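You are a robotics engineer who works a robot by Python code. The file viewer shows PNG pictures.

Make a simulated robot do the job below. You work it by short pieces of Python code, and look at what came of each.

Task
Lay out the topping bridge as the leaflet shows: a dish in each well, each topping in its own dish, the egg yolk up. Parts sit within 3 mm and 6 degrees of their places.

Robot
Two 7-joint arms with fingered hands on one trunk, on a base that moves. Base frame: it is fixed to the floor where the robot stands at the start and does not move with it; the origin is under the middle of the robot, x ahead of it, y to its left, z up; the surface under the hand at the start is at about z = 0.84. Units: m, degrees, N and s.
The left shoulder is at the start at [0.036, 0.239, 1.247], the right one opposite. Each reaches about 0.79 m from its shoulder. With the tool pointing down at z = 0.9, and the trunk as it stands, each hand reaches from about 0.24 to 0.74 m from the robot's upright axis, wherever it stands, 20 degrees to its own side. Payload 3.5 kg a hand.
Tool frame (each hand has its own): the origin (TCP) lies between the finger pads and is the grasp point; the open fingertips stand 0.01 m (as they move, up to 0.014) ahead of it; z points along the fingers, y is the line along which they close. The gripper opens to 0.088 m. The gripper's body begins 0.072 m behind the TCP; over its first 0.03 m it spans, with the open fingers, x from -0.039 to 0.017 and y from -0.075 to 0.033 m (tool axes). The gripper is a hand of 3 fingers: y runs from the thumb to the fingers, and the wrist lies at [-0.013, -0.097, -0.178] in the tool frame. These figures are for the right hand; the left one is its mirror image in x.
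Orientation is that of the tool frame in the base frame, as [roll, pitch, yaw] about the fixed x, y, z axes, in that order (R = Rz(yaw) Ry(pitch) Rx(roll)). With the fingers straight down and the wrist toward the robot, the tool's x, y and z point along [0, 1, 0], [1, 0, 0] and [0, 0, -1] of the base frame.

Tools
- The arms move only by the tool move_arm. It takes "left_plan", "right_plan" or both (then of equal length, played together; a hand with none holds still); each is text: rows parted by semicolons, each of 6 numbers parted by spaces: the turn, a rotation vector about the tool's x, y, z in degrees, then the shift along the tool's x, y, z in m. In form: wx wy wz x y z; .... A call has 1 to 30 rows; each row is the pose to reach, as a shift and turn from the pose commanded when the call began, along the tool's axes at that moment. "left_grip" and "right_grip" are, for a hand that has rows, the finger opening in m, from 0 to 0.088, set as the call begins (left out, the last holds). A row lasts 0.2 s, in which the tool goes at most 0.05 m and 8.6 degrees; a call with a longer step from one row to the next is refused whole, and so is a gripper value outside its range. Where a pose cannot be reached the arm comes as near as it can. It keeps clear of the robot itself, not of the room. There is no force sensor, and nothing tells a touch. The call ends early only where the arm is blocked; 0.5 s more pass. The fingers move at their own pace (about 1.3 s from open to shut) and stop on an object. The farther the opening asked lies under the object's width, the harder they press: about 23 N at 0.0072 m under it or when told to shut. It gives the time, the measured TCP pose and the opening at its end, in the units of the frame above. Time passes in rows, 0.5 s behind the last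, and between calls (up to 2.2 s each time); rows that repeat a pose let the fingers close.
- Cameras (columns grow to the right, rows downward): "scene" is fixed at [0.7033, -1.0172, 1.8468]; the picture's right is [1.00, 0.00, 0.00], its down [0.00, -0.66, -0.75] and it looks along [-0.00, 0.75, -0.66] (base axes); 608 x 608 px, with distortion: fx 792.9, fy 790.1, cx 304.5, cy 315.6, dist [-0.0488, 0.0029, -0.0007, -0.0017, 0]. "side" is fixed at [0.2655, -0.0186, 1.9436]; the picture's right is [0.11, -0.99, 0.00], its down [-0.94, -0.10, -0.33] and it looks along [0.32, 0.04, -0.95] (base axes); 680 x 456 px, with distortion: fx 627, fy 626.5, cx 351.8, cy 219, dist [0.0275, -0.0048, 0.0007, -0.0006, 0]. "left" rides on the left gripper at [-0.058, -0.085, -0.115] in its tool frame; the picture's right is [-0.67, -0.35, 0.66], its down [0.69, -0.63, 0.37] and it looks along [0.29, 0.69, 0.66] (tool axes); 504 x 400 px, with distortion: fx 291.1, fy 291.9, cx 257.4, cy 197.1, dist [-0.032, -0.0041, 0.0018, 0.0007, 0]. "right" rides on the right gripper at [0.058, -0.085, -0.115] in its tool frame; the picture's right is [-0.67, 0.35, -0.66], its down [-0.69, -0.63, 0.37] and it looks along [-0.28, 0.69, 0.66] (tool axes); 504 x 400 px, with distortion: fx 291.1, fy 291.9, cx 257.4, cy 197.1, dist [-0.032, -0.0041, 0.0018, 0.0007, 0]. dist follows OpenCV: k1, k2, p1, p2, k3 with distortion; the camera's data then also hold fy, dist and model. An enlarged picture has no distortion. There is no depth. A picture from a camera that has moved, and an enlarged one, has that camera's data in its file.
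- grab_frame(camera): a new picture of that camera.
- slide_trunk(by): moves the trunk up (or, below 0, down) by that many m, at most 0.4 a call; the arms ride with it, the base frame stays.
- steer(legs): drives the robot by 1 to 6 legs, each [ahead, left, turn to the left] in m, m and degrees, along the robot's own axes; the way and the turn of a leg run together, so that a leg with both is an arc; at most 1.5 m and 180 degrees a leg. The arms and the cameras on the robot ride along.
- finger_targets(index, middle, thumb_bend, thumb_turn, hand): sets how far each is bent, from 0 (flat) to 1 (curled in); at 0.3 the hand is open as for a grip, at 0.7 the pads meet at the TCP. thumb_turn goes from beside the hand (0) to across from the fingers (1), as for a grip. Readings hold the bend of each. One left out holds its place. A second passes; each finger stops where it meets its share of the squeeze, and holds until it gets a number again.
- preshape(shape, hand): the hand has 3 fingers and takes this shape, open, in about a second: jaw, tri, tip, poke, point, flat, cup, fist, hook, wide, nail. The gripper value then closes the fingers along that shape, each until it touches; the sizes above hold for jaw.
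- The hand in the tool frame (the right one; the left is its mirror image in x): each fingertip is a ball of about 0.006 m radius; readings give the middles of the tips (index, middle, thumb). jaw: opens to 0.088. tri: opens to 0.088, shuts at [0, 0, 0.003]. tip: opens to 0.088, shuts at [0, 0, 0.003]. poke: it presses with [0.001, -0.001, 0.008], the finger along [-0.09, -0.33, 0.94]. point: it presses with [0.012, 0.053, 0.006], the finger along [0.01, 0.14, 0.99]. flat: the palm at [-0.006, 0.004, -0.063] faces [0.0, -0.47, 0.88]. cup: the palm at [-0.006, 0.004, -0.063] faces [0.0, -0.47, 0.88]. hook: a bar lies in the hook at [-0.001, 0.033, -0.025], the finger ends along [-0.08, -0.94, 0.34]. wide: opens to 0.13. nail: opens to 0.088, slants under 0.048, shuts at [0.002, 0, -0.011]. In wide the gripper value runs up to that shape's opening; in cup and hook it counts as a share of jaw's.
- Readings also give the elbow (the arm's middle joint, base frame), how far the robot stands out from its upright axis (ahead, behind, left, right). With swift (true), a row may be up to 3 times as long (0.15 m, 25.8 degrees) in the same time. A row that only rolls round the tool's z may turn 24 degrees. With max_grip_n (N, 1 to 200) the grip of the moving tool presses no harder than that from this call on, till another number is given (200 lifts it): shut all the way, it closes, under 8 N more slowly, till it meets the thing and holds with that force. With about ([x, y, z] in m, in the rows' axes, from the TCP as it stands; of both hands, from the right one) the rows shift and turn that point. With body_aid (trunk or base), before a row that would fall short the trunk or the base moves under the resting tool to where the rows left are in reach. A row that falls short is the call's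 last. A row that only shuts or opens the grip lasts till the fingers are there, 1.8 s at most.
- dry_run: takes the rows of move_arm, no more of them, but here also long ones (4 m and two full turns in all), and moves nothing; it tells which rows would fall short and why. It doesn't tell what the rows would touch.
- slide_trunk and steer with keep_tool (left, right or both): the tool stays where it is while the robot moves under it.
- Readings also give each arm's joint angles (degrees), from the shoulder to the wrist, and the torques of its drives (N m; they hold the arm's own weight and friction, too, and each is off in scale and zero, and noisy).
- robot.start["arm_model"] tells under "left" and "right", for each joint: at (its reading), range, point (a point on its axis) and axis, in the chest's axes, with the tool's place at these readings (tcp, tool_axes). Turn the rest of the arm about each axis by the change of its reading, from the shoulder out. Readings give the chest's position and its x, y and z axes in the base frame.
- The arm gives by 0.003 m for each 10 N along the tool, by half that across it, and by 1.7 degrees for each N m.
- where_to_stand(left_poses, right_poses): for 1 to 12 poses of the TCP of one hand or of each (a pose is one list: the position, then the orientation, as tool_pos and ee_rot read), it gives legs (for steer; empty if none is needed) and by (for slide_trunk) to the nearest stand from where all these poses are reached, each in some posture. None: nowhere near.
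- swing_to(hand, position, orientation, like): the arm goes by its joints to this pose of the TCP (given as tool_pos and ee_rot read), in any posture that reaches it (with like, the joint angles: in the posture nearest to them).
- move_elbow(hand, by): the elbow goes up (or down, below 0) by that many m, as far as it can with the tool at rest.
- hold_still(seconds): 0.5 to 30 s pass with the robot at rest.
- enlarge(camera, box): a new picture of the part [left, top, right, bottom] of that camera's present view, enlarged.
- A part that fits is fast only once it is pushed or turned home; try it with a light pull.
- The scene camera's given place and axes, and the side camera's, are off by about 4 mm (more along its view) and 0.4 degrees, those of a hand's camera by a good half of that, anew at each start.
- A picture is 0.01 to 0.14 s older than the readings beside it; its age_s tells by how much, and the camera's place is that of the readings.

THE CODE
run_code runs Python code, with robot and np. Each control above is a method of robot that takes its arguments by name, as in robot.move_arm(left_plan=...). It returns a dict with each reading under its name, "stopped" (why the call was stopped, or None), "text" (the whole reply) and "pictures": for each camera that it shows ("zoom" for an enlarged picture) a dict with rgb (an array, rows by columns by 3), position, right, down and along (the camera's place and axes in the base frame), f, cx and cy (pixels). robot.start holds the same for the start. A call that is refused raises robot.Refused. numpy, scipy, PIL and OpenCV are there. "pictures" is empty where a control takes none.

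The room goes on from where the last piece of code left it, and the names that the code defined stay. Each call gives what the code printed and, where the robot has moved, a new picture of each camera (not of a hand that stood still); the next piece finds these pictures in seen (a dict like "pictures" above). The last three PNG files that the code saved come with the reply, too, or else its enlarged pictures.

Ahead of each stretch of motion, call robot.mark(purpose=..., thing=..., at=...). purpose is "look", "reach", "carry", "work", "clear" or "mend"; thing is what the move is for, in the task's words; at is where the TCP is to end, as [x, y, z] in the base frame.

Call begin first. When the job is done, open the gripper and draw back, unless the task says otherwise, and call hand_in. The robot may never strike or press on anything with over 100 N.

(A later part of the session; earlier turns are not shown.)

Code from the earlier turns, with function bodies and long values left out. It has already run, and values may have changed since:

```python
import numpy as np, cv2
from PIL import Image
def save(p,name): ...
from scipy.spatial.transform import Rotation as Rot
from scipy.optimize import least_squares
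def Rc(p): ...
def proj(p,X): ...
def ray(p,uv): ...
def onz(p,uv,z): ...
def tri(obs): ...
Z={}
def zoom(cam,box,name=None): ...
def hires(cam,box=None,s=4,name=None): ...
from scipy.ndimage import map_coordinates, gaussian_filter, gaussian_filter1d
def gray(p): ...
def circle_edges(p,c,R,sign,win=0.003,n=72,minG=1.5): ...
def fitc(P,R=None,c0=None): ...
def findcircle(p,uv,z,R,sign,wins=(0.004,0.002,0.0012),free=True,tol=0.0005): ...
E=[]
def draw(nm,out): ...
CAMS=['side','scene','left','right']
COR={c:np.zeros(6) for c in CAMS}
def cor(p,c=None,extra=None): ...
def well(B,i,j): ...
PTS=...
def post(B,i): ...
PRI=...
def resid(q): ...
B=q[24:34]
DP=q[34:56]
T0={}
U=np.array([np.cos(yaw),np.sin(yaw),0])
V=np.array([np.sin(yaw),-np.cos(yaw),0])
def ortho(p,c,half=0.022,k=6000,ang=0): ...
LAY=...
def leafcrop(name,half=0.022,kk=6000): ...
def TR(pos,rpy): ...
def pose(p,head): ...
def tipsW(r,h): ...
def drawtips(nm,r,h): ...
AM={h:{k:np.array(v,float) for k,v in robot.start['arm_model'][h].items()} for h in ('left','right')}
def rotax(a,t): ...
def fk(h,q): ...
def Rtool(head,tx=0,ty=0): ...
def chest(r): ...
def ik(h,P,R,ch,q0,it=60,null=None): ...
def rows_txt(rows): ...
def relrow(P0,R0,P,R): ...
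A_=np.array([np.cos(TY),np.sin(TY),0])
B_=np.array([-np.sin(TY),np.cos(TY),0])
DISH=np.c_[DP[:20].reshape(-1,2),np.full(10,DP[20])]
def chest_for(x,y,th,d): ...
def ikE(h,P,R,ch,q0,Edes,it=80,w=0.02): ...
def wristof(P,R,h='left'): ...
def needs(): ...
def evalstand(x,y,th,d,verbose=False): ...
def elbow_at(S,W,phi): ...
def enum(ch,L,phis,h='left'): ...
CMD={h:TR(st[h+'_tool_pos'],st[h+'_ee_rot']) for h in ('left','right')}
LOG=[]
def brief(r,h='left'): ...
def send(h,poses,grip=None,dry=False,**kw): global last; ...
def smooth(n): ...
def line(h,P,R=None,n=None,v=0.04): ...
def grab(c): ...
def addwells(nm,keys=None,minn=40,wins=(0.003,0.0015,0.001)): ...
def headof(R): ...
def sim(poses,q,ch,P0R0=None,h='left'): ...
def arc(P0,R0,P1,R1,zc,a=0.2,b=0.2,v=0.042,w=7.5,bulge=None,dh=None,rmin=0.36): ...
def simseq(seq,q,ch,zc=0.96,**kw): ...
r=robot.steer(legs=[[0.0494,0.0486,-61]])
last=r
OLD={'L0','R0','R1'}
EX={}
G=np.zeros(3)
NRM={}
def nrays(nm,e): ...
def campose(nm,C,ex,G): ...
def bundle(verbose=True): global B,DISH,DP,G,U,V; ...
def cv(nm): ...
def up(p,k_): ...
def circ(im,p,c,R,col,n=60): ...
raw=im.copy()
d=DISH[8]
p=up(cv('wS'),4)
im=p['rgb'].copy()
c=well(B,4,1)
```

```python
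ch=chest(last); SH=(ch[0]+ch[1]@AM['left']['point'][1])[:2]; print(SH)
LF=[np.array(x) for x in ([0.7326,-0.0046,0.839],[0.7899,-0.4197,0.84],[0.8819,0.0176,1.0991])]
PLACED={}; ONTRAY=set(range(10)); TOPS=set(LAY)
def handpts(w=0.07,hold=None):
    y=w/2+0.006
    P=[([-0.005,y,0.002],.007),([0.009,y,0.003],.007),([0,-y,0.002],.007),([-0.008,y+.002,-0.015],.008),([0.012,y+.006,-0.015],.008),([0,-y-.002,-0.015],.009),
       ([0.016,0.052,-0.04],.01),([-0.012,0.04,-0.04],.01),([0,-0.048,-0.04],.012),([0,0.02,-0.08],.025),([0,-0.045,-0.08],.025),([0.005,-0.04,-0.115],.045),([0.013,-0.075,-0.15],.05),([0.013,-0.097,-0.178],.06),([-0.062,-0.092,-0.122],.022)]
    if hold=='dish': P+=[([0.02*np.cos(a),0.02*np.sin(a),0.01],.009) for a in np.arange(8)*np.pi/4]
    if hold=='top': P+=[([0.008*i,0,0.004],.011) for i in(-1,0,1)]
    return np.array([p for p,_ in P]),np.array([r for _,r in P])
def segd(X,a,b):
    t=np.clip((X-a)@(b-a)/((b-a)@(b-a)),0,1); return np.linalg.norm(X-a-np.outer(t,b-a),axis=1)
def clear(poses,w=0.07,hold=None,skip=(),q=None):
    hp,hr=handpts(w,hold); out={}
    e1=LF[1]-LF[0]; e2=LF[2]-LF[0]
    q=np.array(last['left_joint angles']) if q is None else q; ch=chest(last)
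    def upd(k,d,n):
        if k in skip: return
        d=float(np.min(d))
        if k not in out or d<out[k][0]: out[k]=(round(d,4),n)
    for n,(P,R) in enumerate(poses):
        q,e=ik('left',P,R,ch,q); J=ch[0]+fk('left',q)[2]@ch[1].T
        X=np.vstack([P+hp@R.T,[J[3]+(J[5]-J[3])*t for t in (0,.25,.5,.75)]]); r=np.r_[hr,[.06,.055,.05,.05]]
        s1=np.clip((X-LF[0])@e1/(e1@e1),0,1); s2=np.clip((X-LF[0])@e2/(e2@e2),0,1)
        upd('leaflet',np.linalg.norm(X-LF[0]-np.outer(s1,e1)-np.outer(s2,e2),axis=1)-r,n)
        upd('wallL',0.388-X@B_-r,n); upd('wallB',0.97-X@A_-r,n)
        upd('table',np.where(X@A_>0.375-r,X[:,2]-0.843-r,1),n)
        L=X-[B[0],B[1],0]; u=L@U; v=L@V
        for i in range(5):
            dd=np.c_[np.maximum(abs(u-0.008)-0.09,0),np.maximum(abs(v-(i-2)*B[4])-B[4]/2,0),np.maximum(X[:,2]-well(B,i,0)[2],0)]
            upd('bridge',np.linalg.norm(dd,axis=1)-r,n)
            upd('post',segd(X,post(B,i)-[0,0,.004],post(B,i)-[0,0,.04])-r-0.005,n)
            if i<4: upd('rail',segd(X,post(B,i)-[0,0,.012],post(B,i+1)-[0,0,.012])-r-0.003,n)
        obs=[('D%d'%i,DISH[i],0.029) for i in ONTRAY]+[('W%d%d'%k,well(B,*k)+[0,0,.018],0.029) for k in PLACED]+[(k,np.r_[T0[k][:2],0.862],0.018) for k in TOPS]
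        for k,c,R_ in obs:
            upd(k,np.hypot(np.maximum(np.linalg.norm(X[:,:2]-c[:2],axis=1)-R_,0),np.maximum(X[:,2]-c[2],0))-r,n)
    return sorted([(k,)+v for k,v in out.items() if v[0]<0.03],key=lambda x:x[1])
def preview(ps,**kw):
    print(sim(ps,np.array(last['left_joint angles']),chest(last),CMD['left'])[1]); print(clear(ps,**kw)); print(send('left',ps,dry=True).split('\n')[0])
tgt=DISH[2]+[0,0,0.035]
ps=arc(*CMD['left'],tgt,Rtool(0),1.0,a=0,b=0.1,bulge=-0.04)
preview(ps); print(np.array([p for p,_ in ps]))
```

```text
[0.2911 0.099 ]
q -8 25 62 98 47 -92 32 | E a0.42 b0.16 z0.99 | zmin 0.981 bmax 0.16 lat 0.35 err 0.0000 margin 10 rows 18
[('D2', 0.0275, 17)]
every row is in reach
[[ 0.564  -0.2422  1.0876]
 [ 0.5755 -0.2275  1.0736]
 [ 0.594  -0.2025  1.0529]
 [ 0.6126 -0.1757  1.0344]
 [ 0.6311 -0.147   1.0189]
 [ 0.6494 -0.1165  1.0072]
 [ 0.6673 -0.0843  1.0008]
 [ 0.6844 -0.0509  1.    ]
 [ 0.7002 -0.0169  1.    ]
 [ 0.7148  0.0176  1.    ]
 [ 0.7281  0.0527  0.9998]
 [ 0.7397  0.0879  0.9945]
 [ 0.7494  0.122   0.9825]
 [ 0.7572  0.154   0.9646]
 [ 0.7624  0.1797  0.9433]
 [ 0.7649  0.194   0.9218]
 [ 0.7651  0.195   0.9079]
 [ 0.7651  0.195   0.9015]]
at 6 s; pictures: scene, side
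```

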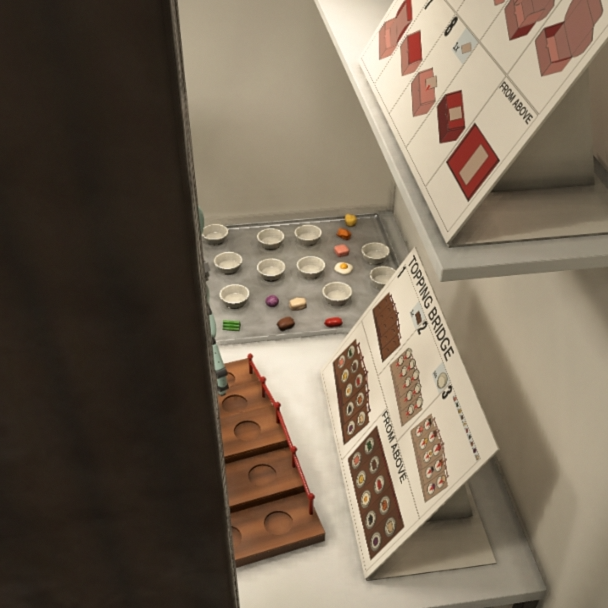

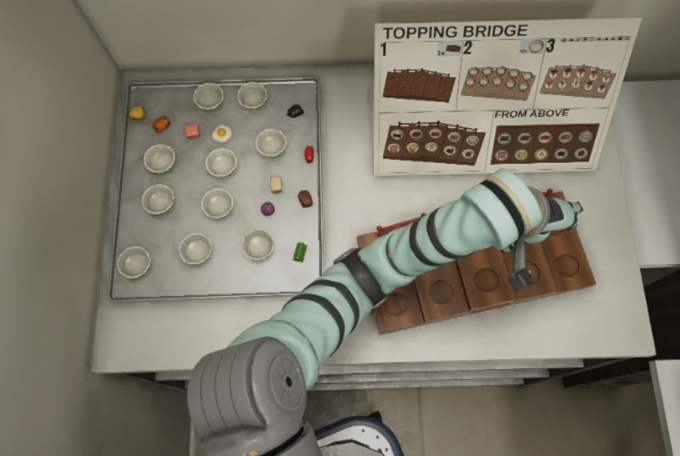

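```python
def adddishes(nm,keys=None,minn=36,wins=(0.003,0.0015,0.001),maxoff=0.004):
    p=cv(nm)
    for i in sorted(ONTRAY):
        if keys is not None and i not in keys: continue
        c=DISH[i]
        if (c-p['position'])@p['along']<0.03: continue
        r_=findcircle(p,proj(p,c)[0],c[2],DP[21],-1,wins=wins,free=False,tol=0.0004)
        if r_ is None or len(r_[2])<minn or np.linalg.norm(r_[0]-c)>maxoff: continue
        print(nm,i,(r_[0]-c)[:2]*1000,len(r_[2])); E.append((nm,('d',i),r_[2]))
hires('side',[108,235,165,290],6,'sideD9'); adddishes('sideD9',[9])
robot.mark(purpose='reach',thing='dish',at=(DISH[2]-[0,0,0.0045]).tolist())
r=send('left',ps,grip=0.072)
print(sim(ps,np.array(LOG[-2][2]['left_joint angles']),chest(last))[1])
```

```text
sideD9 9 [-0.0371  0.0078] 72
t 10.4 stopped None pos [0.7654 0.1952 0.902 ] rot [180.0, 0.1, 89.9] w 0.0709
  q [-11.5, 26.7, 60.0, 98.8, 49.4, -91.1, 35.4] elbow a0.425 b0.178 z0.995 chest [0.0585, 0.0289, 1.2437]
  err mm [0.3462 0.1665 0.53  ] deg [-0.1     0.0001 -0.1   ] tips [[-0.0048, 0.0427, 0.0029], [0.0086, 0.0421, 0.0035], [0.0003, -0.0426, 0.0014]]
q -8 25 62 98 47 -92 33 | E a0.43 b0.16 z0.98 | zmin 0.981 bmax 0.16 lat 0.35 err 0.0000 margin 10 rows 18
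at 10 s; pictures: scene, left, side, 174_zoom.png
```

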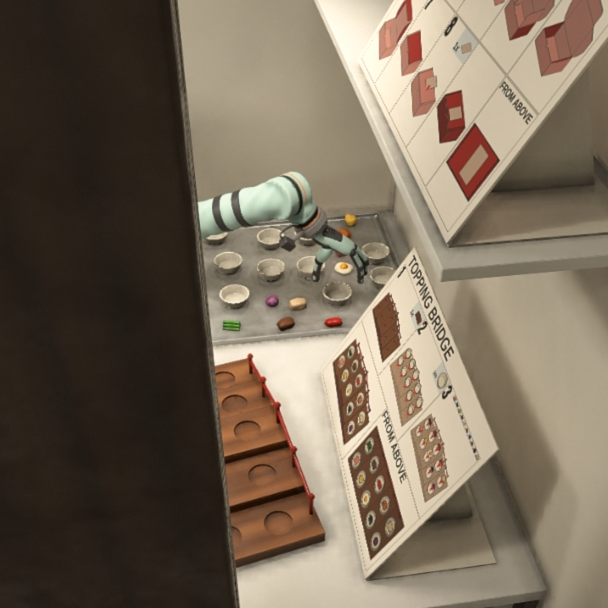

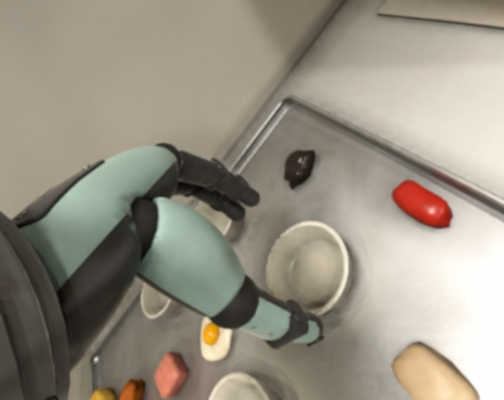

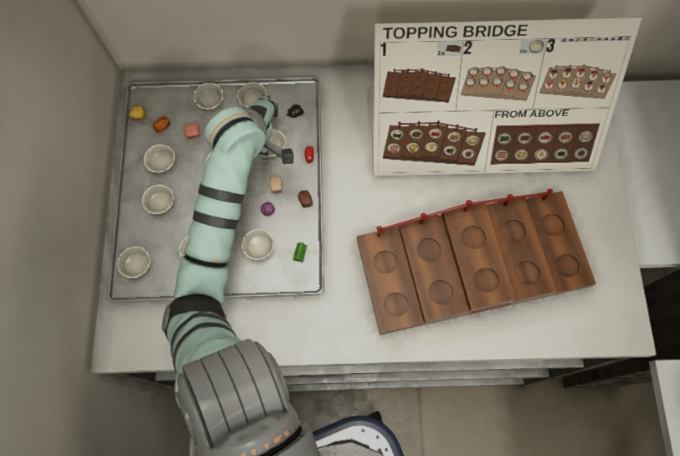

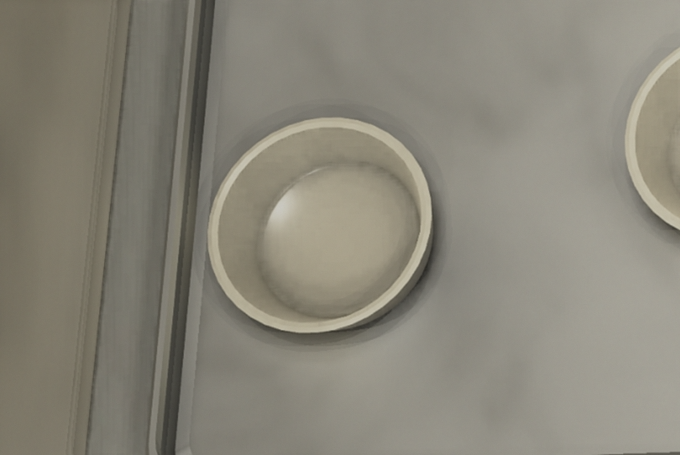

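```python
hires('left',[80,130,504,400],3,'L2'); adddishes('L2'); bundle()
hires('scene',[295,215,385,305],6,'sc2')
def tipsim(nm,r,k_=1,h='left'):
    p=cv(nm); p=up(p,k_) if k_>1 else p; im=p['rgb'].copy()
    for X in tipsW(r,h):
        uv=proj(p,X)[0]; rr=0.006*p['f']/((X-p['position'])@p['along']); cv2.circle(im,(int(uv[0]),int(uv[1])),int(rr),(255,0,0),1)
    return im
Image.fromarray(tipsim('sc2',last,2)).save('a.png')
im=tipsim('L2',last)
for i in ONTRAY: circ(im,cv('L2'),DISH[i],0.029,(0,0,255))
Image.fromarray(im).save('b.png')
print(DISH)
```

```text
L2 2 [1.5127 0.9654] 54
side [0.5641 0.5176 3.1927] [-0.1387 -0.2585 -0.2837] sd [0.8583 1.0748 1.6802]
scene [-0.5416 -3.2245  3.5891] [0.1994 0.0891 0.0053] sd [1.8067 1.3937 2.4606]
left [ 0.2776  0.6282 -1.0732] [-0.0216  0.355  -0.0339] sd [0.9733 0.8172 1.2883]
right [-0.905   0.3709 -2.8595] [ 0.2017 -0.0846 -0.0505] sd [1.1045 0.9525 1.3582]
B [ 0.5749 -0.2017  0.3415  0.078   0.078   0.8594  0.018   0.0213  0.0512  0.0443] 19.569190995918504 sd mm [0.8924 0.8382 1.6884] G [ 0.0001 -0.0006 -0.0007]
dish3 [0.7135 0.2815 0.867 ] 0.02898423321488351 sd [1.062  0.9262 1.6805] rms 0.2518097264059467
L0 [0.3745 0.1157 0.3967] [-0.0206  0.0668 -0.0455]
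L1 [-0.631  -0.2068 -0.4931] [ 0.0351 -0.0492  0.0436]
L2 [0.2719 0.1259 0.0773] [-0.0177  0.036  -0.0032]
R0 [0.281  0.2226 0.2749] [ 0.0463 -0.0705 -0.0313]
R1 [-0.3312 -0.2021 -0.3258] [-0.0158  0.0577  0.0236]
[[0.8491 0.3316 0.867 ]
 [0.8608 0.2479 0.867 ]
 [0.7648 0.196  0.867 ]
 [0.7135 0.2815 0.867 ]
 [0.708  0.3974 0.867 ]
 [0.6278 0.3826 0.867 ]
 [0.6325 0.2738 0.867 ]
 [0.5431 0.2963 0.867 ]
 [0.5639 0.1874 0.867 ]
 [0.5064 0.3991 0.867 ]]
at 10 s; pictures: a.png, b.png
```

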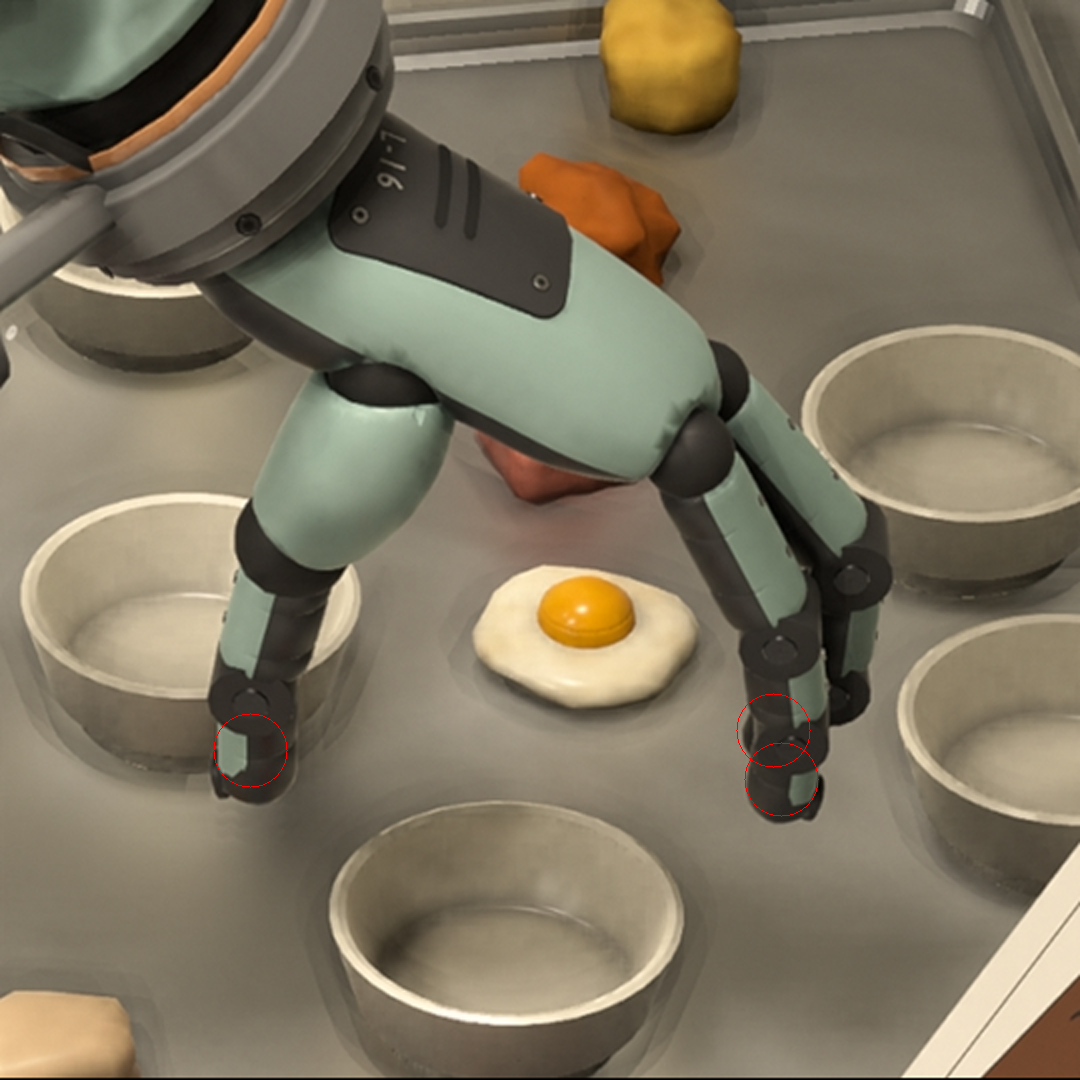

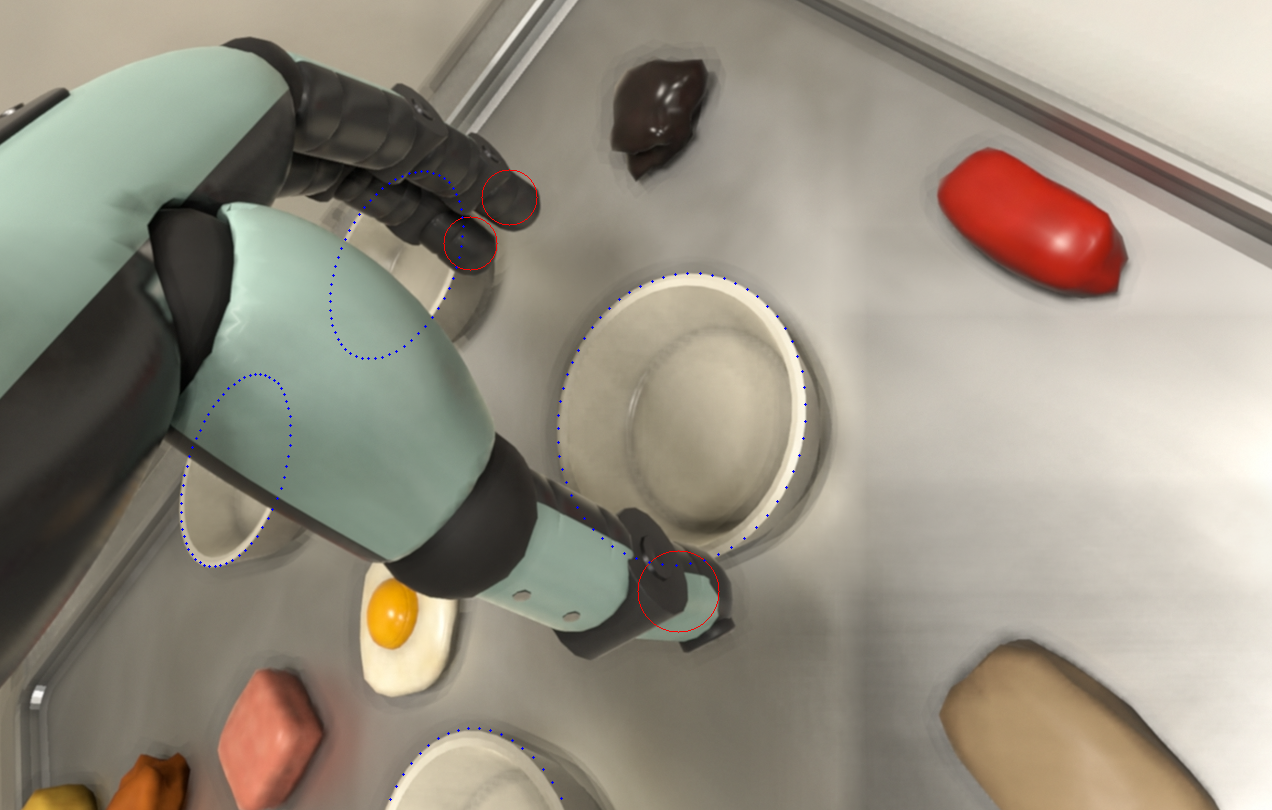

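```python
def dishgrasp(i,hd):
    R=Rtool(hd); return DISH[i]-R@np.array([0.001,0.0003,0])-[0,0,0.004],R
P,R=dishgrasp(2,0)
r=send('left',line('left',P,R,n=5))
r=send('left',[(P,R)],grip=0.0,max_grip_n=8)
print(r['left_bend'])
hires('left',[200,120,380,340],4,'G2'); hires('scene',[295,230,385,320],6,'sc3')
im=tipsim('G2',last); circ(im,cv('G2'),DISH[2],0.029,(0,0,255)); Image.fromarray(im).save('b.png')
im=tipsim('sc3',last,2); circ(im,up(cv('sc3'),2),DISH[2],0.029,(0,0,255)); Image.fromarray(im).save('a.png')
```

```text
t 11.7 stopped None pos [0.7638 0.1954 0.8644] rot [180.0, 0.1, 89.9] w 0.0709
  q [-11.8, 24.5, 58.0, 94.4, 45.2, -82.7, 31.5] elbow a0.413 b0.176 z0.988 chest [0.0585, 0.0289, 1.2437]
  err mm [-0.6895  0.4457  1.3719] deg [-0.1     0.0001 -0.1   ] tips [[-0.0048, 0.0427, 0.0029], [0.0086, 0.0421, 0.0035], [0.0003, -0.0426, 0.0014]]
t 13.0 stopped None pos [0.7639 0.1953 0.8647] rot [180.0, 0.1, 89.9] w 0.0496
  q [-11.8, 24.5, 58.0, 94.5, 45.2, -82.7, 31.5] elbow a0.413 b0.176 z0.988 chest [0.0585, 0.0289, 1.2437]
  err mm [-0.5895  0.3457  1.6719] deg [-0.1     0.0001 -0.1   ] tips [[-0.0051, 0.0301, 0.0029], [0.0088, 0.0279, 0.0027], [-0.0001, -0.0339, 0.0022]]
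[0.49, 0.5, 0.46, 1.0]
at 13 s; pictures: scene, left, side, b.png, a.png
```

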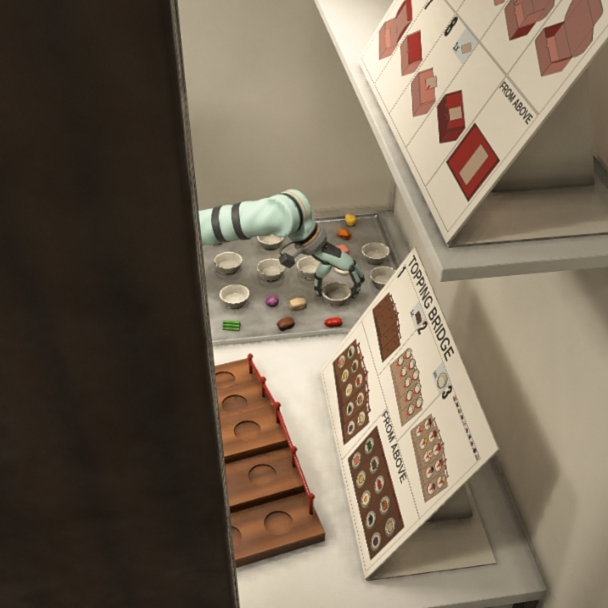

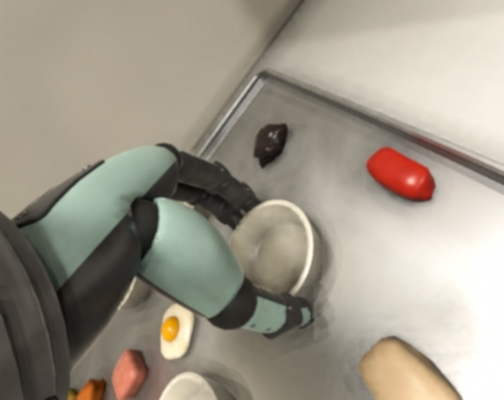

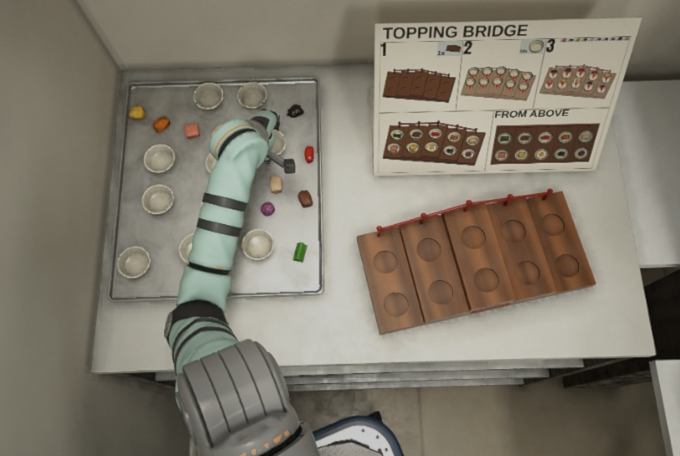

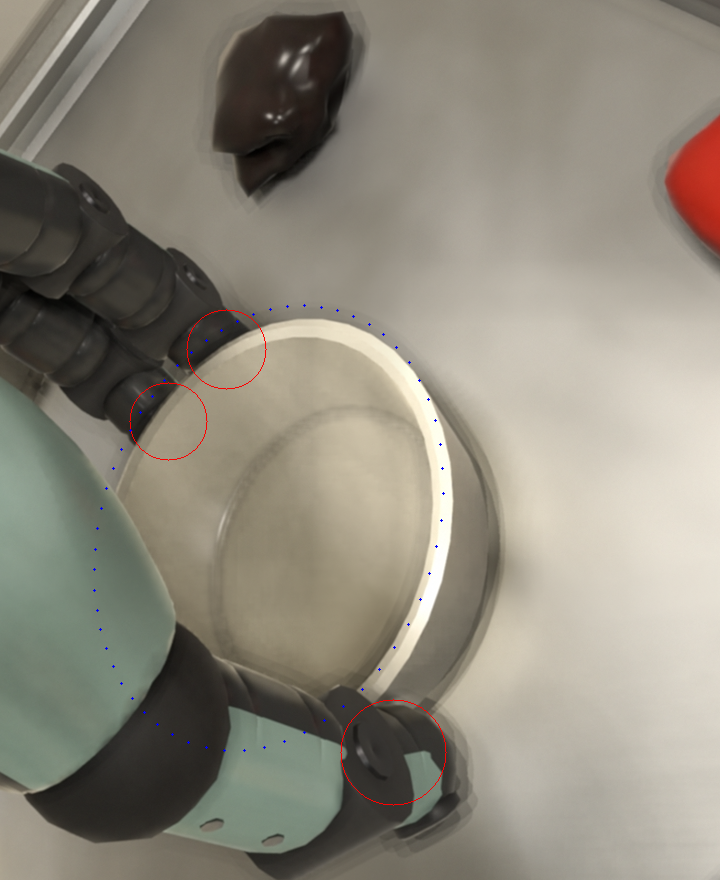

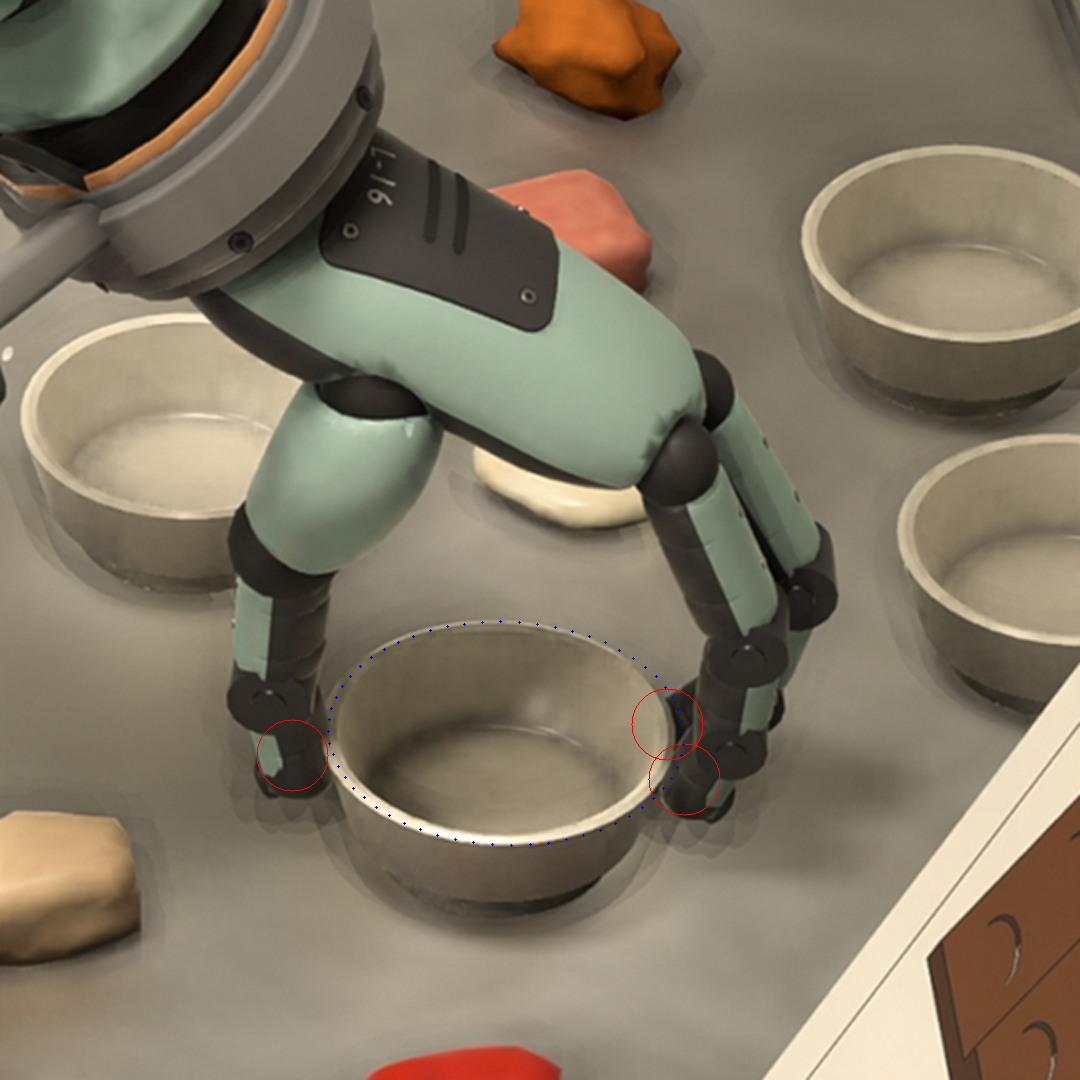

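```python
def handpts(w=0.07,hold=None):
    y=w/2+0.007
    P=[([-0.005,y,0.003],.0065),([0.009,y,0.003],.0065),([0,-y,0.003],.007),([-0.006,y+.006,-0.008],.0065),([0.013,y+.012,-0.006],.0065),([0,-y-.004,-0.01],.008),
       ([0.017,y*.8+0.021,-0.027],.008),([-0.009,y*.5+.024,-0.027],.008),([0,-y*.5-0.019,-0.04],.01),([0,0.02,-0.07],.025),([0,-0.03,-0.07],.025),([0.005,-0.04,-0.115],.045),([0.013,-0.075,-0.15],.05),([0.013,-0.097,-0.178],.06),([-0.062,-0.092,-0.122],.022)]
    if hold=='dish': P+=[([0.018*np.cos(a),0.018*np.sin(a),0.012],.009) for a in np.arange(8)*np.pi/4]
    if hold=='top': P+=[([0.008*i,0,0.004],.011) for i in(-1,0,1)]
    return np.array([p for p,_ in P]),np.array([r for _,r in P])
ONTRAY.discard(2)
hd=-25.5; wk=(4,1); tgt=well(B,*wk)+[0,0,0.0153+0.014]
ps=arc(*CMD['left'],tgt,Rtool(hd),0.975,bulge=-0.085)
preview(ps,w=0.052,hold='dish',skip=('table',)); print(np.array([p for p,_ in ps]))
print(clear([(tgt-[0,0,.014],Rtool(hd))],w=0.062,q=np.array([35,17,2,69,18,-86,64.])))
```

```text
q 36 20 0 70 22 -89 66 | E a0.45 b-0.09 z1.03 | zmin 0.978 bmax 0.18 lat 0.32 err 0.0000 margin 27 rows 21
[('bridge', 0.0083, 20), ('post', 0.0134, 20), ('rail', 0.0156, 20), ('tofu', 0.0204, 0), ('red', 0.0273, 0)]
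every row is in reach
[[ 0.7645  0.195   0.8698]
 [ 0.7645  0.195   0.8846]
 [ 0.7645  0.195   0.9073]
 [ 0.7629  0.1887  0.93  ]
 [ 0.755   0.1593  0.951 ]
 [ 0.7453  0.1232  0.9644]
 [ 0.7356  0.0855  0.9722]
 [ 0.7265  0.047   0.975 ]
 [ 0.7185  0.008   0.975 ]
 [ 0.7119 -0.0311  0.975 ]
 [ 0.7064 -0.0705  0.975 ]
 [ 0.7015 -0.1099  0.975 ]
 [ 0.6967 -0.1494  0.975 ]
 [ 0.6916 -0.1887  0.9732]
 [ 0.6858 -0.2278  0.969 ]
 [ 0.6791 -0.2663  0.9621]
 [ 0.6714 -0.3039  0.9517]
 [ 0.6641 -0.3345  0.933 ]
 [ 0.6639 -0.3356  0.9103]
 [ 0.6639 -0.3356  0.8955]
 [ 0.6639 -0.3356  0.8887]]
[('bridge', 0.0038, 0), ('post', 0.0116, 0), ('rail', 0.0155, 0), ('table', 0.0217, 0)]
at 13 s; pictures: scene, side
```

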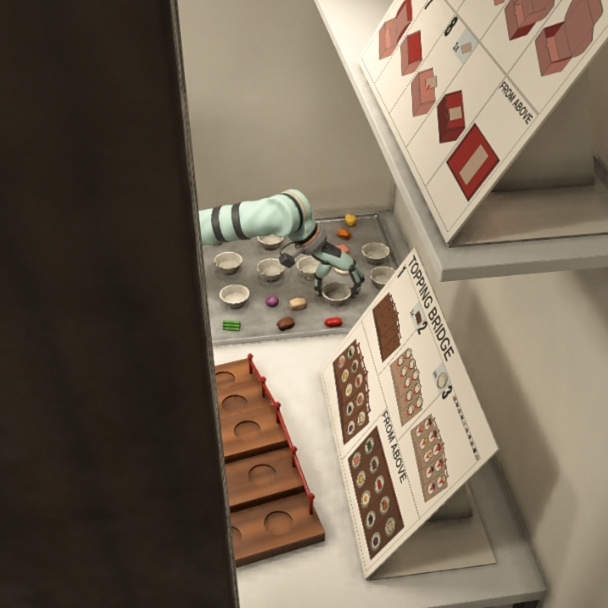

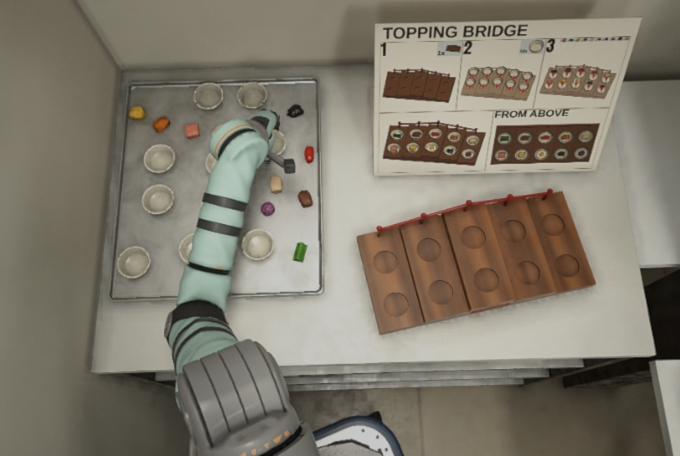

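```python
ps=arc(*CMD['left'],tgt,Rtool(hd),0.982,bulge=-0.10,a=0.16,b=0.16,v=0.04)
print(clear(ps,w=0.052,hold='dish',skip=('table',)))
robot.mark(purpose='carry',thing='dish',at=(tgt-[0,0,.014]).tolist())
r=send('left',ps)
hires('left',[180,100,504,400],3,'H1'); hires('scene',[235,455,335,555],6,'scH1')
im=tipsim('H1',last)
for i in range(5):
    for j in range(2):
        if (well(B,i,j)-cv('H1')['position'])@cv('H1')['along']>0.05: circ(im,cv('H1'),well(B,i,j),B[7],(0,255,0))
Image.fromarray(im).save('b.png')
im=tipsim('scH1',last,2); circ(im,up(cv('scH1'),2),well(B,*wk),B[7],(0,255,0)); Image.fromarray(im).save('a.png')
```

```text
[('bridge', 0.0083, 21), ('post', 0.0134, 21), ('rail', 0.0156, 21), ('tofu', 0.0203, 0), ('red', 0.0273, 0), ('black', 0.0299, 0)]
t 17.9 stopped None pos [ 0.6616 -0.3365  0.8909] rot [179.8, -0.1, 64.5] w 0.0454
  q [35.4, 20.0, 0.1, 72.6, 22.9, -90.4, 67.0] elbow a0.445 b-0.092 z1.023 chest [0.0585, 0.0266, 1.2459]
  err mm [-2.2678 -0.9122  2.2105] deg [ 0.0042 -0.2236 -0.0002] tips [[-0.0061, 0.0295, 0.0031], [0.0088, 0.0279, 0.0027], [-0.0003, -0.0308, 0.0015]]
at 18 s; pictures: scene, left, side, b.png, a.png
```

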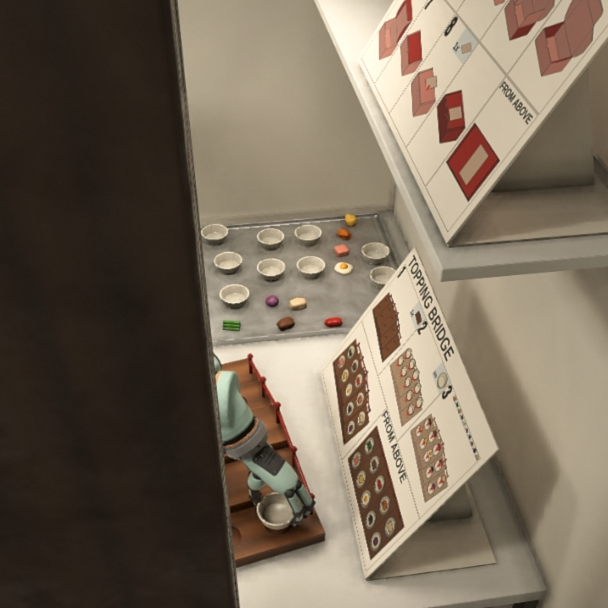

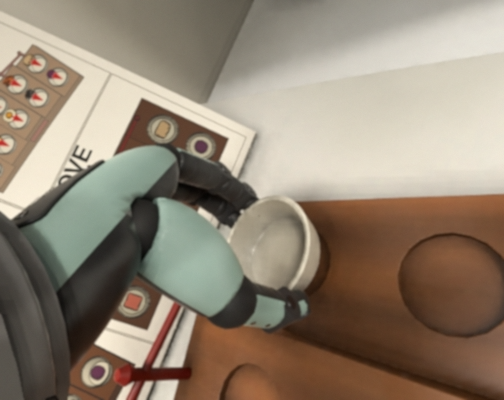

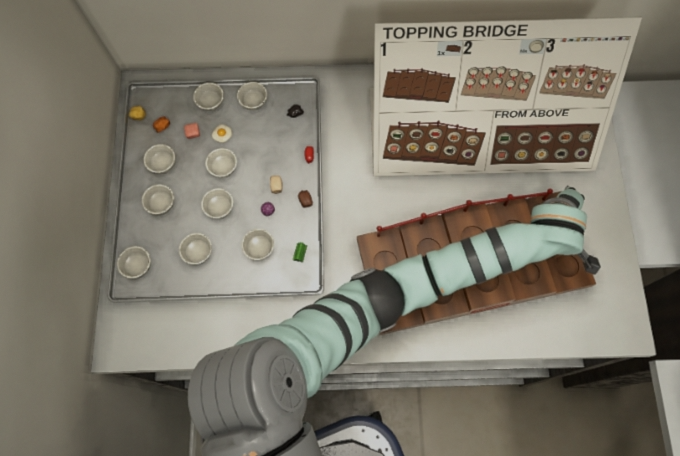

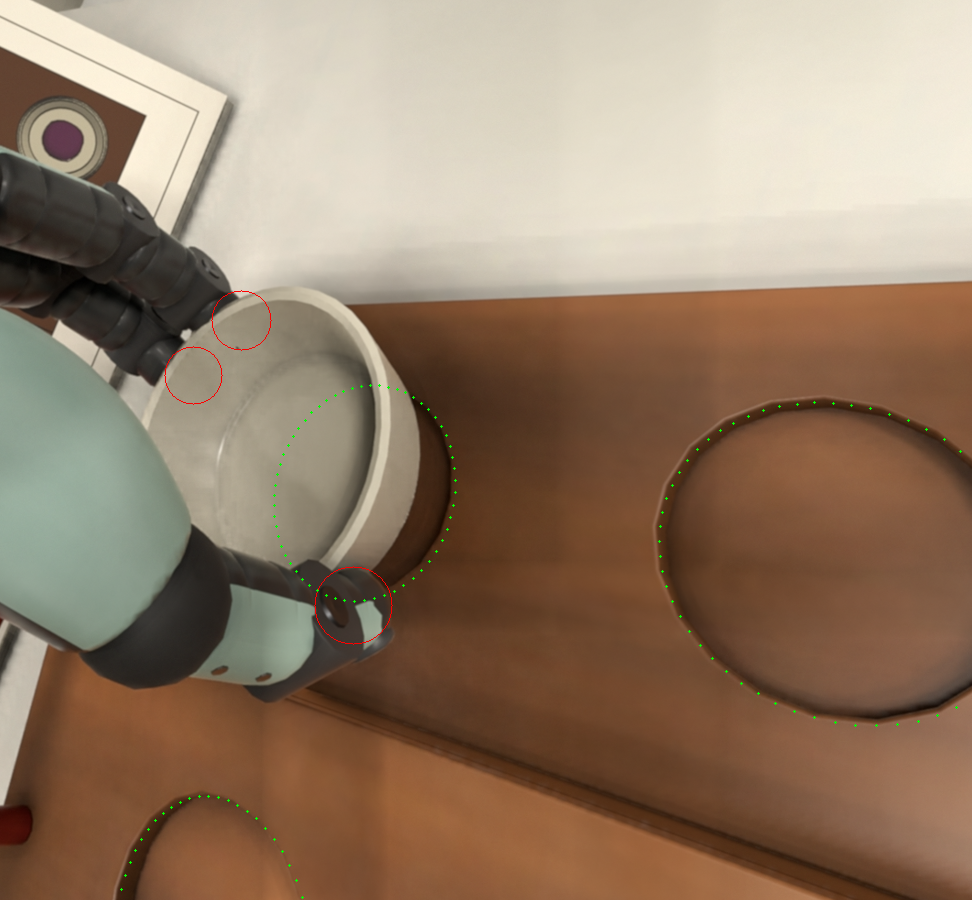

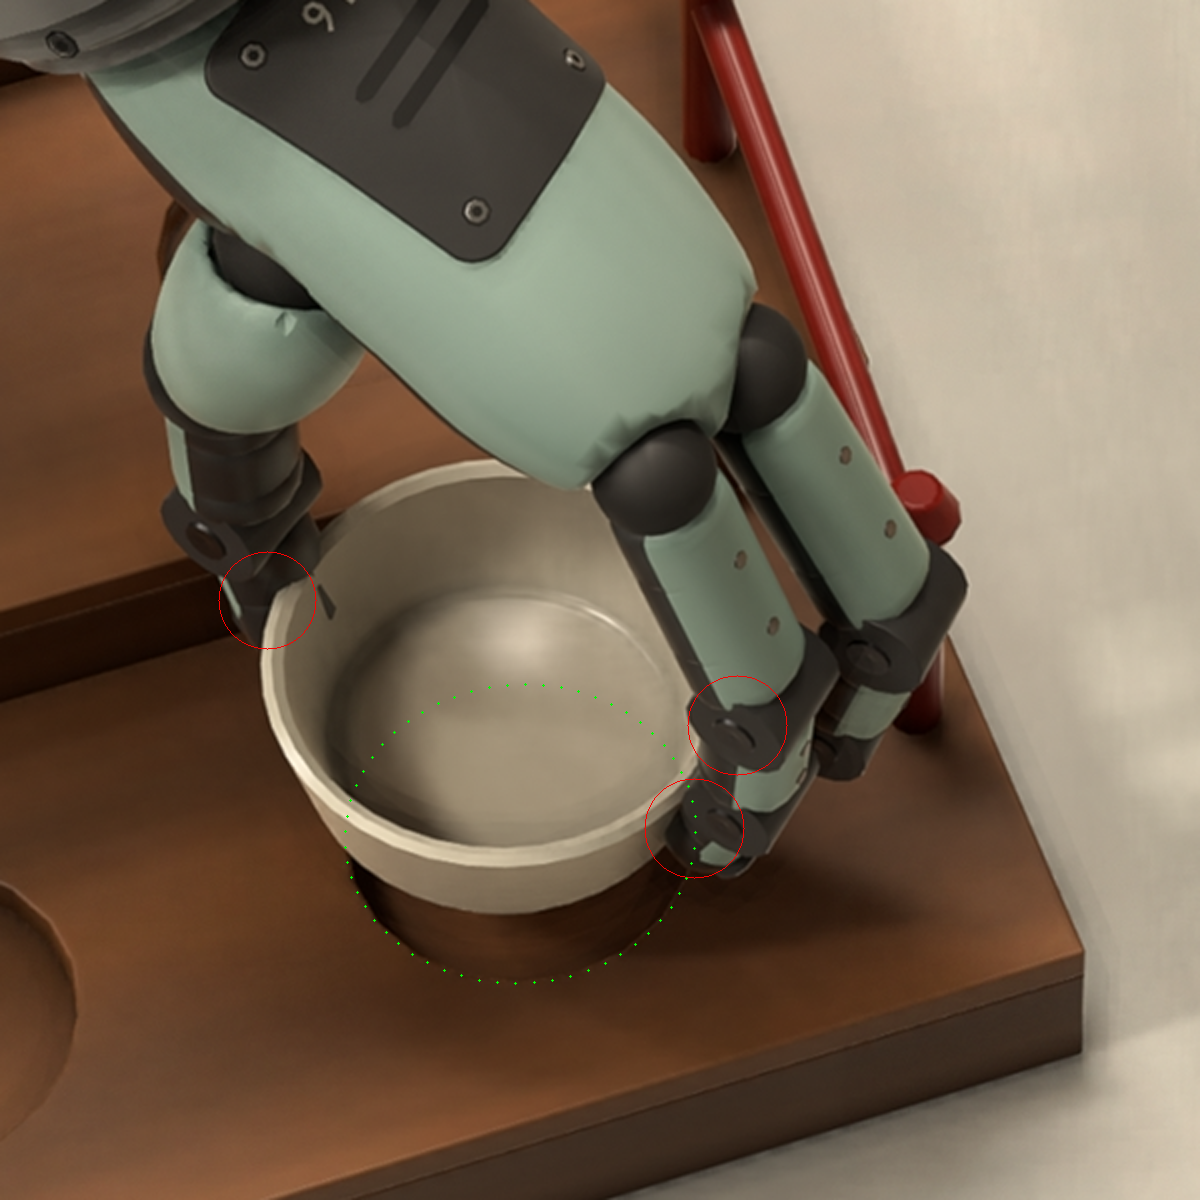

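```python
def basis(n):
    n=n/np.linalg.norm(n); a=np.array([1.,0,0]); a-=n*(a@n); a/=np.linalg.norm(a); return a,np.cross(n,a),n
def edges3(p,c,n,R,sign,win,N=90,minG=1.2):
    g=gray(p); H,W=g.shape; pts=[]; a,b,n=basis(n); rs=np.linspace(R-win,R+win,61)
    for t in np.linspace(0,2*np.pi,N,endpoint=False):
        uv=proj(p,c+np.outer(rs,np.cos(t)*a+np.sin(t)*b))
        if uv[:,0].min()<3 or uv[:,1].min()<3 or uv[:,0].max()>W-4 or uv[:,1].max()>H-4: continue
        v=map_coordinates(g,[uv[:,1],uv[:,0]],order=1); step=np.linalg.norm(uv[1]-uv[0])
        d=sign*gaussian_filter1d(v,max(0.6/step,0.5),order=1)/step; i=np.argmax(d)
        if i<2 or i>len(rs)-3 or d[i]<minG: continue
        o=0.5*(d[i-1]-d[i+1])/(d[i-1]-2*d[i]+d[i+1]-1e-9); pts.append(uv[i]+o*(uv[i+1]-uv[i-1])/2)
    return np.array(pts).reshape(-1,2)
def cres(p,e,c,n,R):
    if len(e)==0: return np.zeros(0)
    v=ray(p,e); n=n/np.linalg.norm(n); t=((c-p['position'])@n)/(v@n); return np.linalg.norm(p['position']+v*t[:,None]-c,axis=1)-R
def fitrim(ps,c,n=(0,0,1),R=None,wins=(0.006,0.004,0.002,0.001,0.001),tiltsd=0.2,zsd=0.005):
    R=DP[21] if R is None else R; q=np.r_[c,n[0]/n[2],n[1]/n[2]]; q00=q.copy()
    for w in wins:
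        es=[edges3(p,q[:3],np.r_[q[3:],1],R,-1,w) for p in ps]
        f=lambda q:np.concatenate([cres(p,e,q[:3],np.r_[q[3:],1],R) for p,e in zip(ps,es)]+[(q[2:]-q00[2:])/[zsd,tiltsd,tiltsd]*0.0002])
        if w>0.0025: q=least_squares(f,q,loss='soft_l1',f_scale=0.0005,x_scale=[.001,.001,.001,.03,.03]).x
        q=least_squares(f,q,loss='cauchy',f_scale=0.00015,x_scale=[.001,.001,.001,.03,.03]).x
    n=np.r_[q[3:],1]; n/=np.linalg.norm(n)
    inl=[e[abs(cres(p,e,q[:3],n,R))<0.0003] for p,e in zip(ps,es)]
    return q[:3],n,inl
def circ3(im,p,c,n,R,col,N=60):
    a,b,n=basis(np.asarray(n,float)); t=np.linspace(0,2*np.pi,N,endpoint=False)
    for u in proj(p,c+R*(np.outer(np.cos(t),a)+np.outer(np.sin(t),b))):
        if abs(u).max()<1e4: cv2.circle(im,(int(round(u[0])),int(round(u[1]))),1,col,-1)
def tool(r=None): r=r or last; return TR(r['left_tool_pos'],r['left_ee_rot'])
addwells('H1',keys=[(4,0),(3,1)],minn=20); bundle()
P,R=tool()
for vs in (['H1','scH1'],['H1'],['scH1']):
    c,n,inl=fitrim([cv(v) for v in vs],P+[0,0,0.005]); print(vs,c,'tool',R.T@(c-P)*1000,'n tool deg',np.degrees(R.T@n)[:2],[len(i) for i in inl])
    if len(vs)==2: cH,nH=c,n
ims=[]
for v in ('H1','scH1'):
    p=cv(v); im=p['rgb'].copy(); circ3(im,p,cH,nH,0.029,(0,0,255)); circ3(im,p,cH-nH*0.0166,nH,0.024,(255,0,0)); circ3(im,p,cH-nH*0.023,nH,0.02,(255,0,255)); ims.append(im[150:750,:600] if v=='H1' else im)
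Image.fromarray(np.hstack(ims)).save('a.png')
print('foot-well mm',(cH-nH*0.023-well(B,4,1))*1000)
```

```text
H1 (3, 1) [0.9799 0.1047] 23
H1 (4, 0) [ 0.5554 -0.3113] 54
side [0.63   0.4656 3.2595] [-0.1397 -0.2636 -0.3106] sd [0.843  1.0551 1.4673]
scene [-0.0761 -3.4685  3.8129] [ 0.1956  0.0682 -0.012 ] sd [1.3543 1.253  1.7315]
left [ 0.3075  0.8533 -1.0683] [-0.0369  0.3391 -0.0628] sd [0.9615 0.7693 1.1631]
right [-0.9319  0.1885 -2.9244] [ 0.2211 -0.0945 -0.0688] sd [1.0714 0.9227 1.2692]
B [ 0.575  -0.2017  0.342   0.078   0.078   0.8596  0.018   0.0213  0.0512  0.0443] 19.596701976332493 sd mm [0.7211 0.6781 1.4773] G [ 0.0002 -0.0008 -0.0008]
dish3 [0.7133 0.2815 0.8672] 0.0289773320559705 sd [0.8605 0.7921 1.4819] rms 0.25175079889623697
H1 [0.2112 0.294  0.1242] [-0.0273  0.0087 -0.0177]
L0 [0.3126 0.0652 0.3151] [-0.0201  0.0688 -0.0389]
L1 [-0.7326 -0.3222 -0.5013] [ 0.0483 -0.0558  0.0506]
L2 [0.2258 0.0102 0.0429] [-0.0066  0.0297 -0.0035]
R0 [0.26  0.211 0.257] [ 0.0483 -0.0727 -0.0323]
R1 [-0.3116 -0.2005 -0.309 ] [-0.0149  0.0584  0.0219]
['H1', 'scH1'] [ 0.6627 -0.3355  0.8948] tool [ 1.4077  0.5988 -3.896 ] n tool deg [0.7258 1.3544] [41, 55]
['H1'] [ 0.6788 -0.337   0.8697] tool [ 6.9075 15.7157 21.2711] n tool deg [  9.6838 -32.8553] [38]
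['scH1'] [ 0.6591 -0.3     0.844 ] tool [ 31.842  -18.1168  46.9262] n tool deg [-0.7147  5.0883] [51]
foot-well mm [-1.8055 -0.0427 12.2397]
at 18 s; pictures: a.png
```

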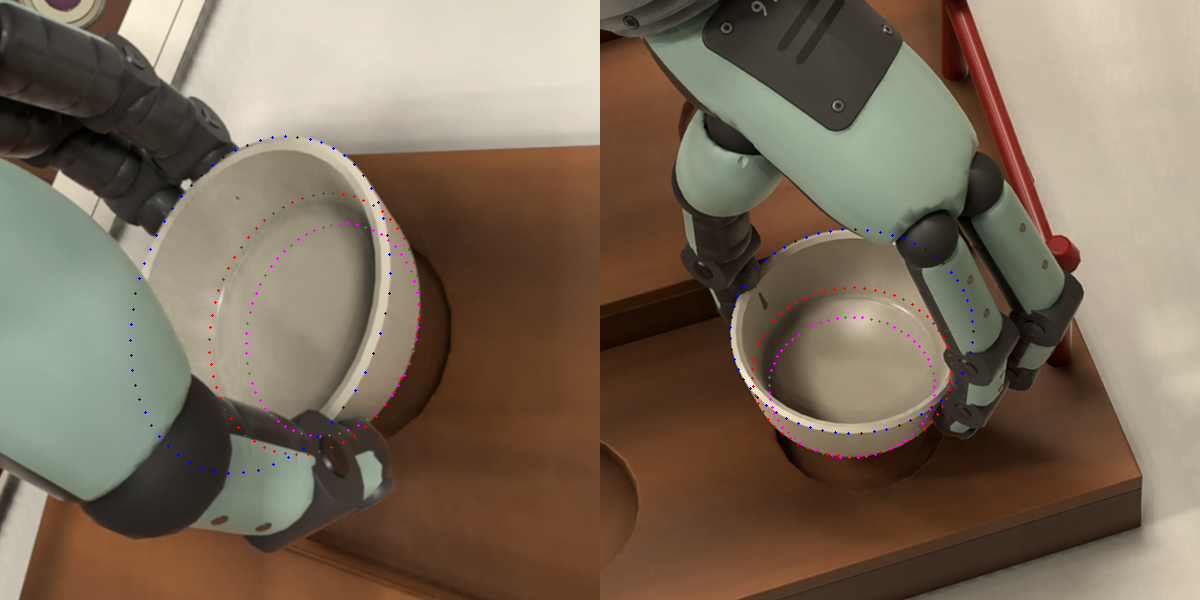

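```python
P,R=tool(); cT=R.T@(cH-P); nT=R.T@nH
def footerr(wk,r=None):
    P,R=tool(r); return P+R@(cT-nT*0.023)-well(B,*wk)
e=footerr(wk); P0,R0=CMD['left']
r=send('left',line('left',P0-[e[0],e[1],e[2]-0.0015],n=3))
e=footerr(wk); print('foot err',e*1000)
if np.linalg.norm(e[:2])<0.0009:
    P0,R0=CMD['left']
    r=send('left',line('left',P0-[e[0]*.7,e[1]*.7,e[2]+0.005],n=3)); print('foot err',footerr(wk)*1000)
hires('left',[180,130,380,350],3,'H2'); hires('scene',[235,465,335,555],6,'scH2')
P,R=tool(); c,n,inl=fitrim([cv('H2'),cv('scH2')],P+R@cT,R@nT,wins=(0.002,0.001,0.001)); print(R.T@(c-P)*1000,np.degrees(n[:2]),'foot',(c-n*0.023-well(B,*wk))*1000)
Image.fromarray(np.hstack([Z['H2']['rgb'][60:600],Z['scH2']['rgb']])).save('a.png')
```

```text
t 18.9 stopped None pos [ 0.6643 -0.3372  0.8803] rot [179.8, -0.1, 64.5] w 0.0464
  q [35.3, 20.2, -0.5, 70.7, 22.1, -87.8, 66.6] elbow a0.445 b-0.090 z1.019 chest [0.0586, 0.0268, 1.2459]
  err mm [-1.3733 -1.6549  2.3502] deg [ 0.0042 -0.2236 -0.0002] tips [[-0.0044, 0.0293, 0.0026], [0.0088, 0.0279, 0.0027], [-0.0014, -0.0306, 0.0024]]
foot err [ 0.8945 -0.7427  1.6397]
[ 1.7846 -0.2894 -3.0691] [-0.3027 -1.865 ] foot [0.9063 0.7557 0.8168]
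at 19 s; pictures: scene, left, side, a.png
```

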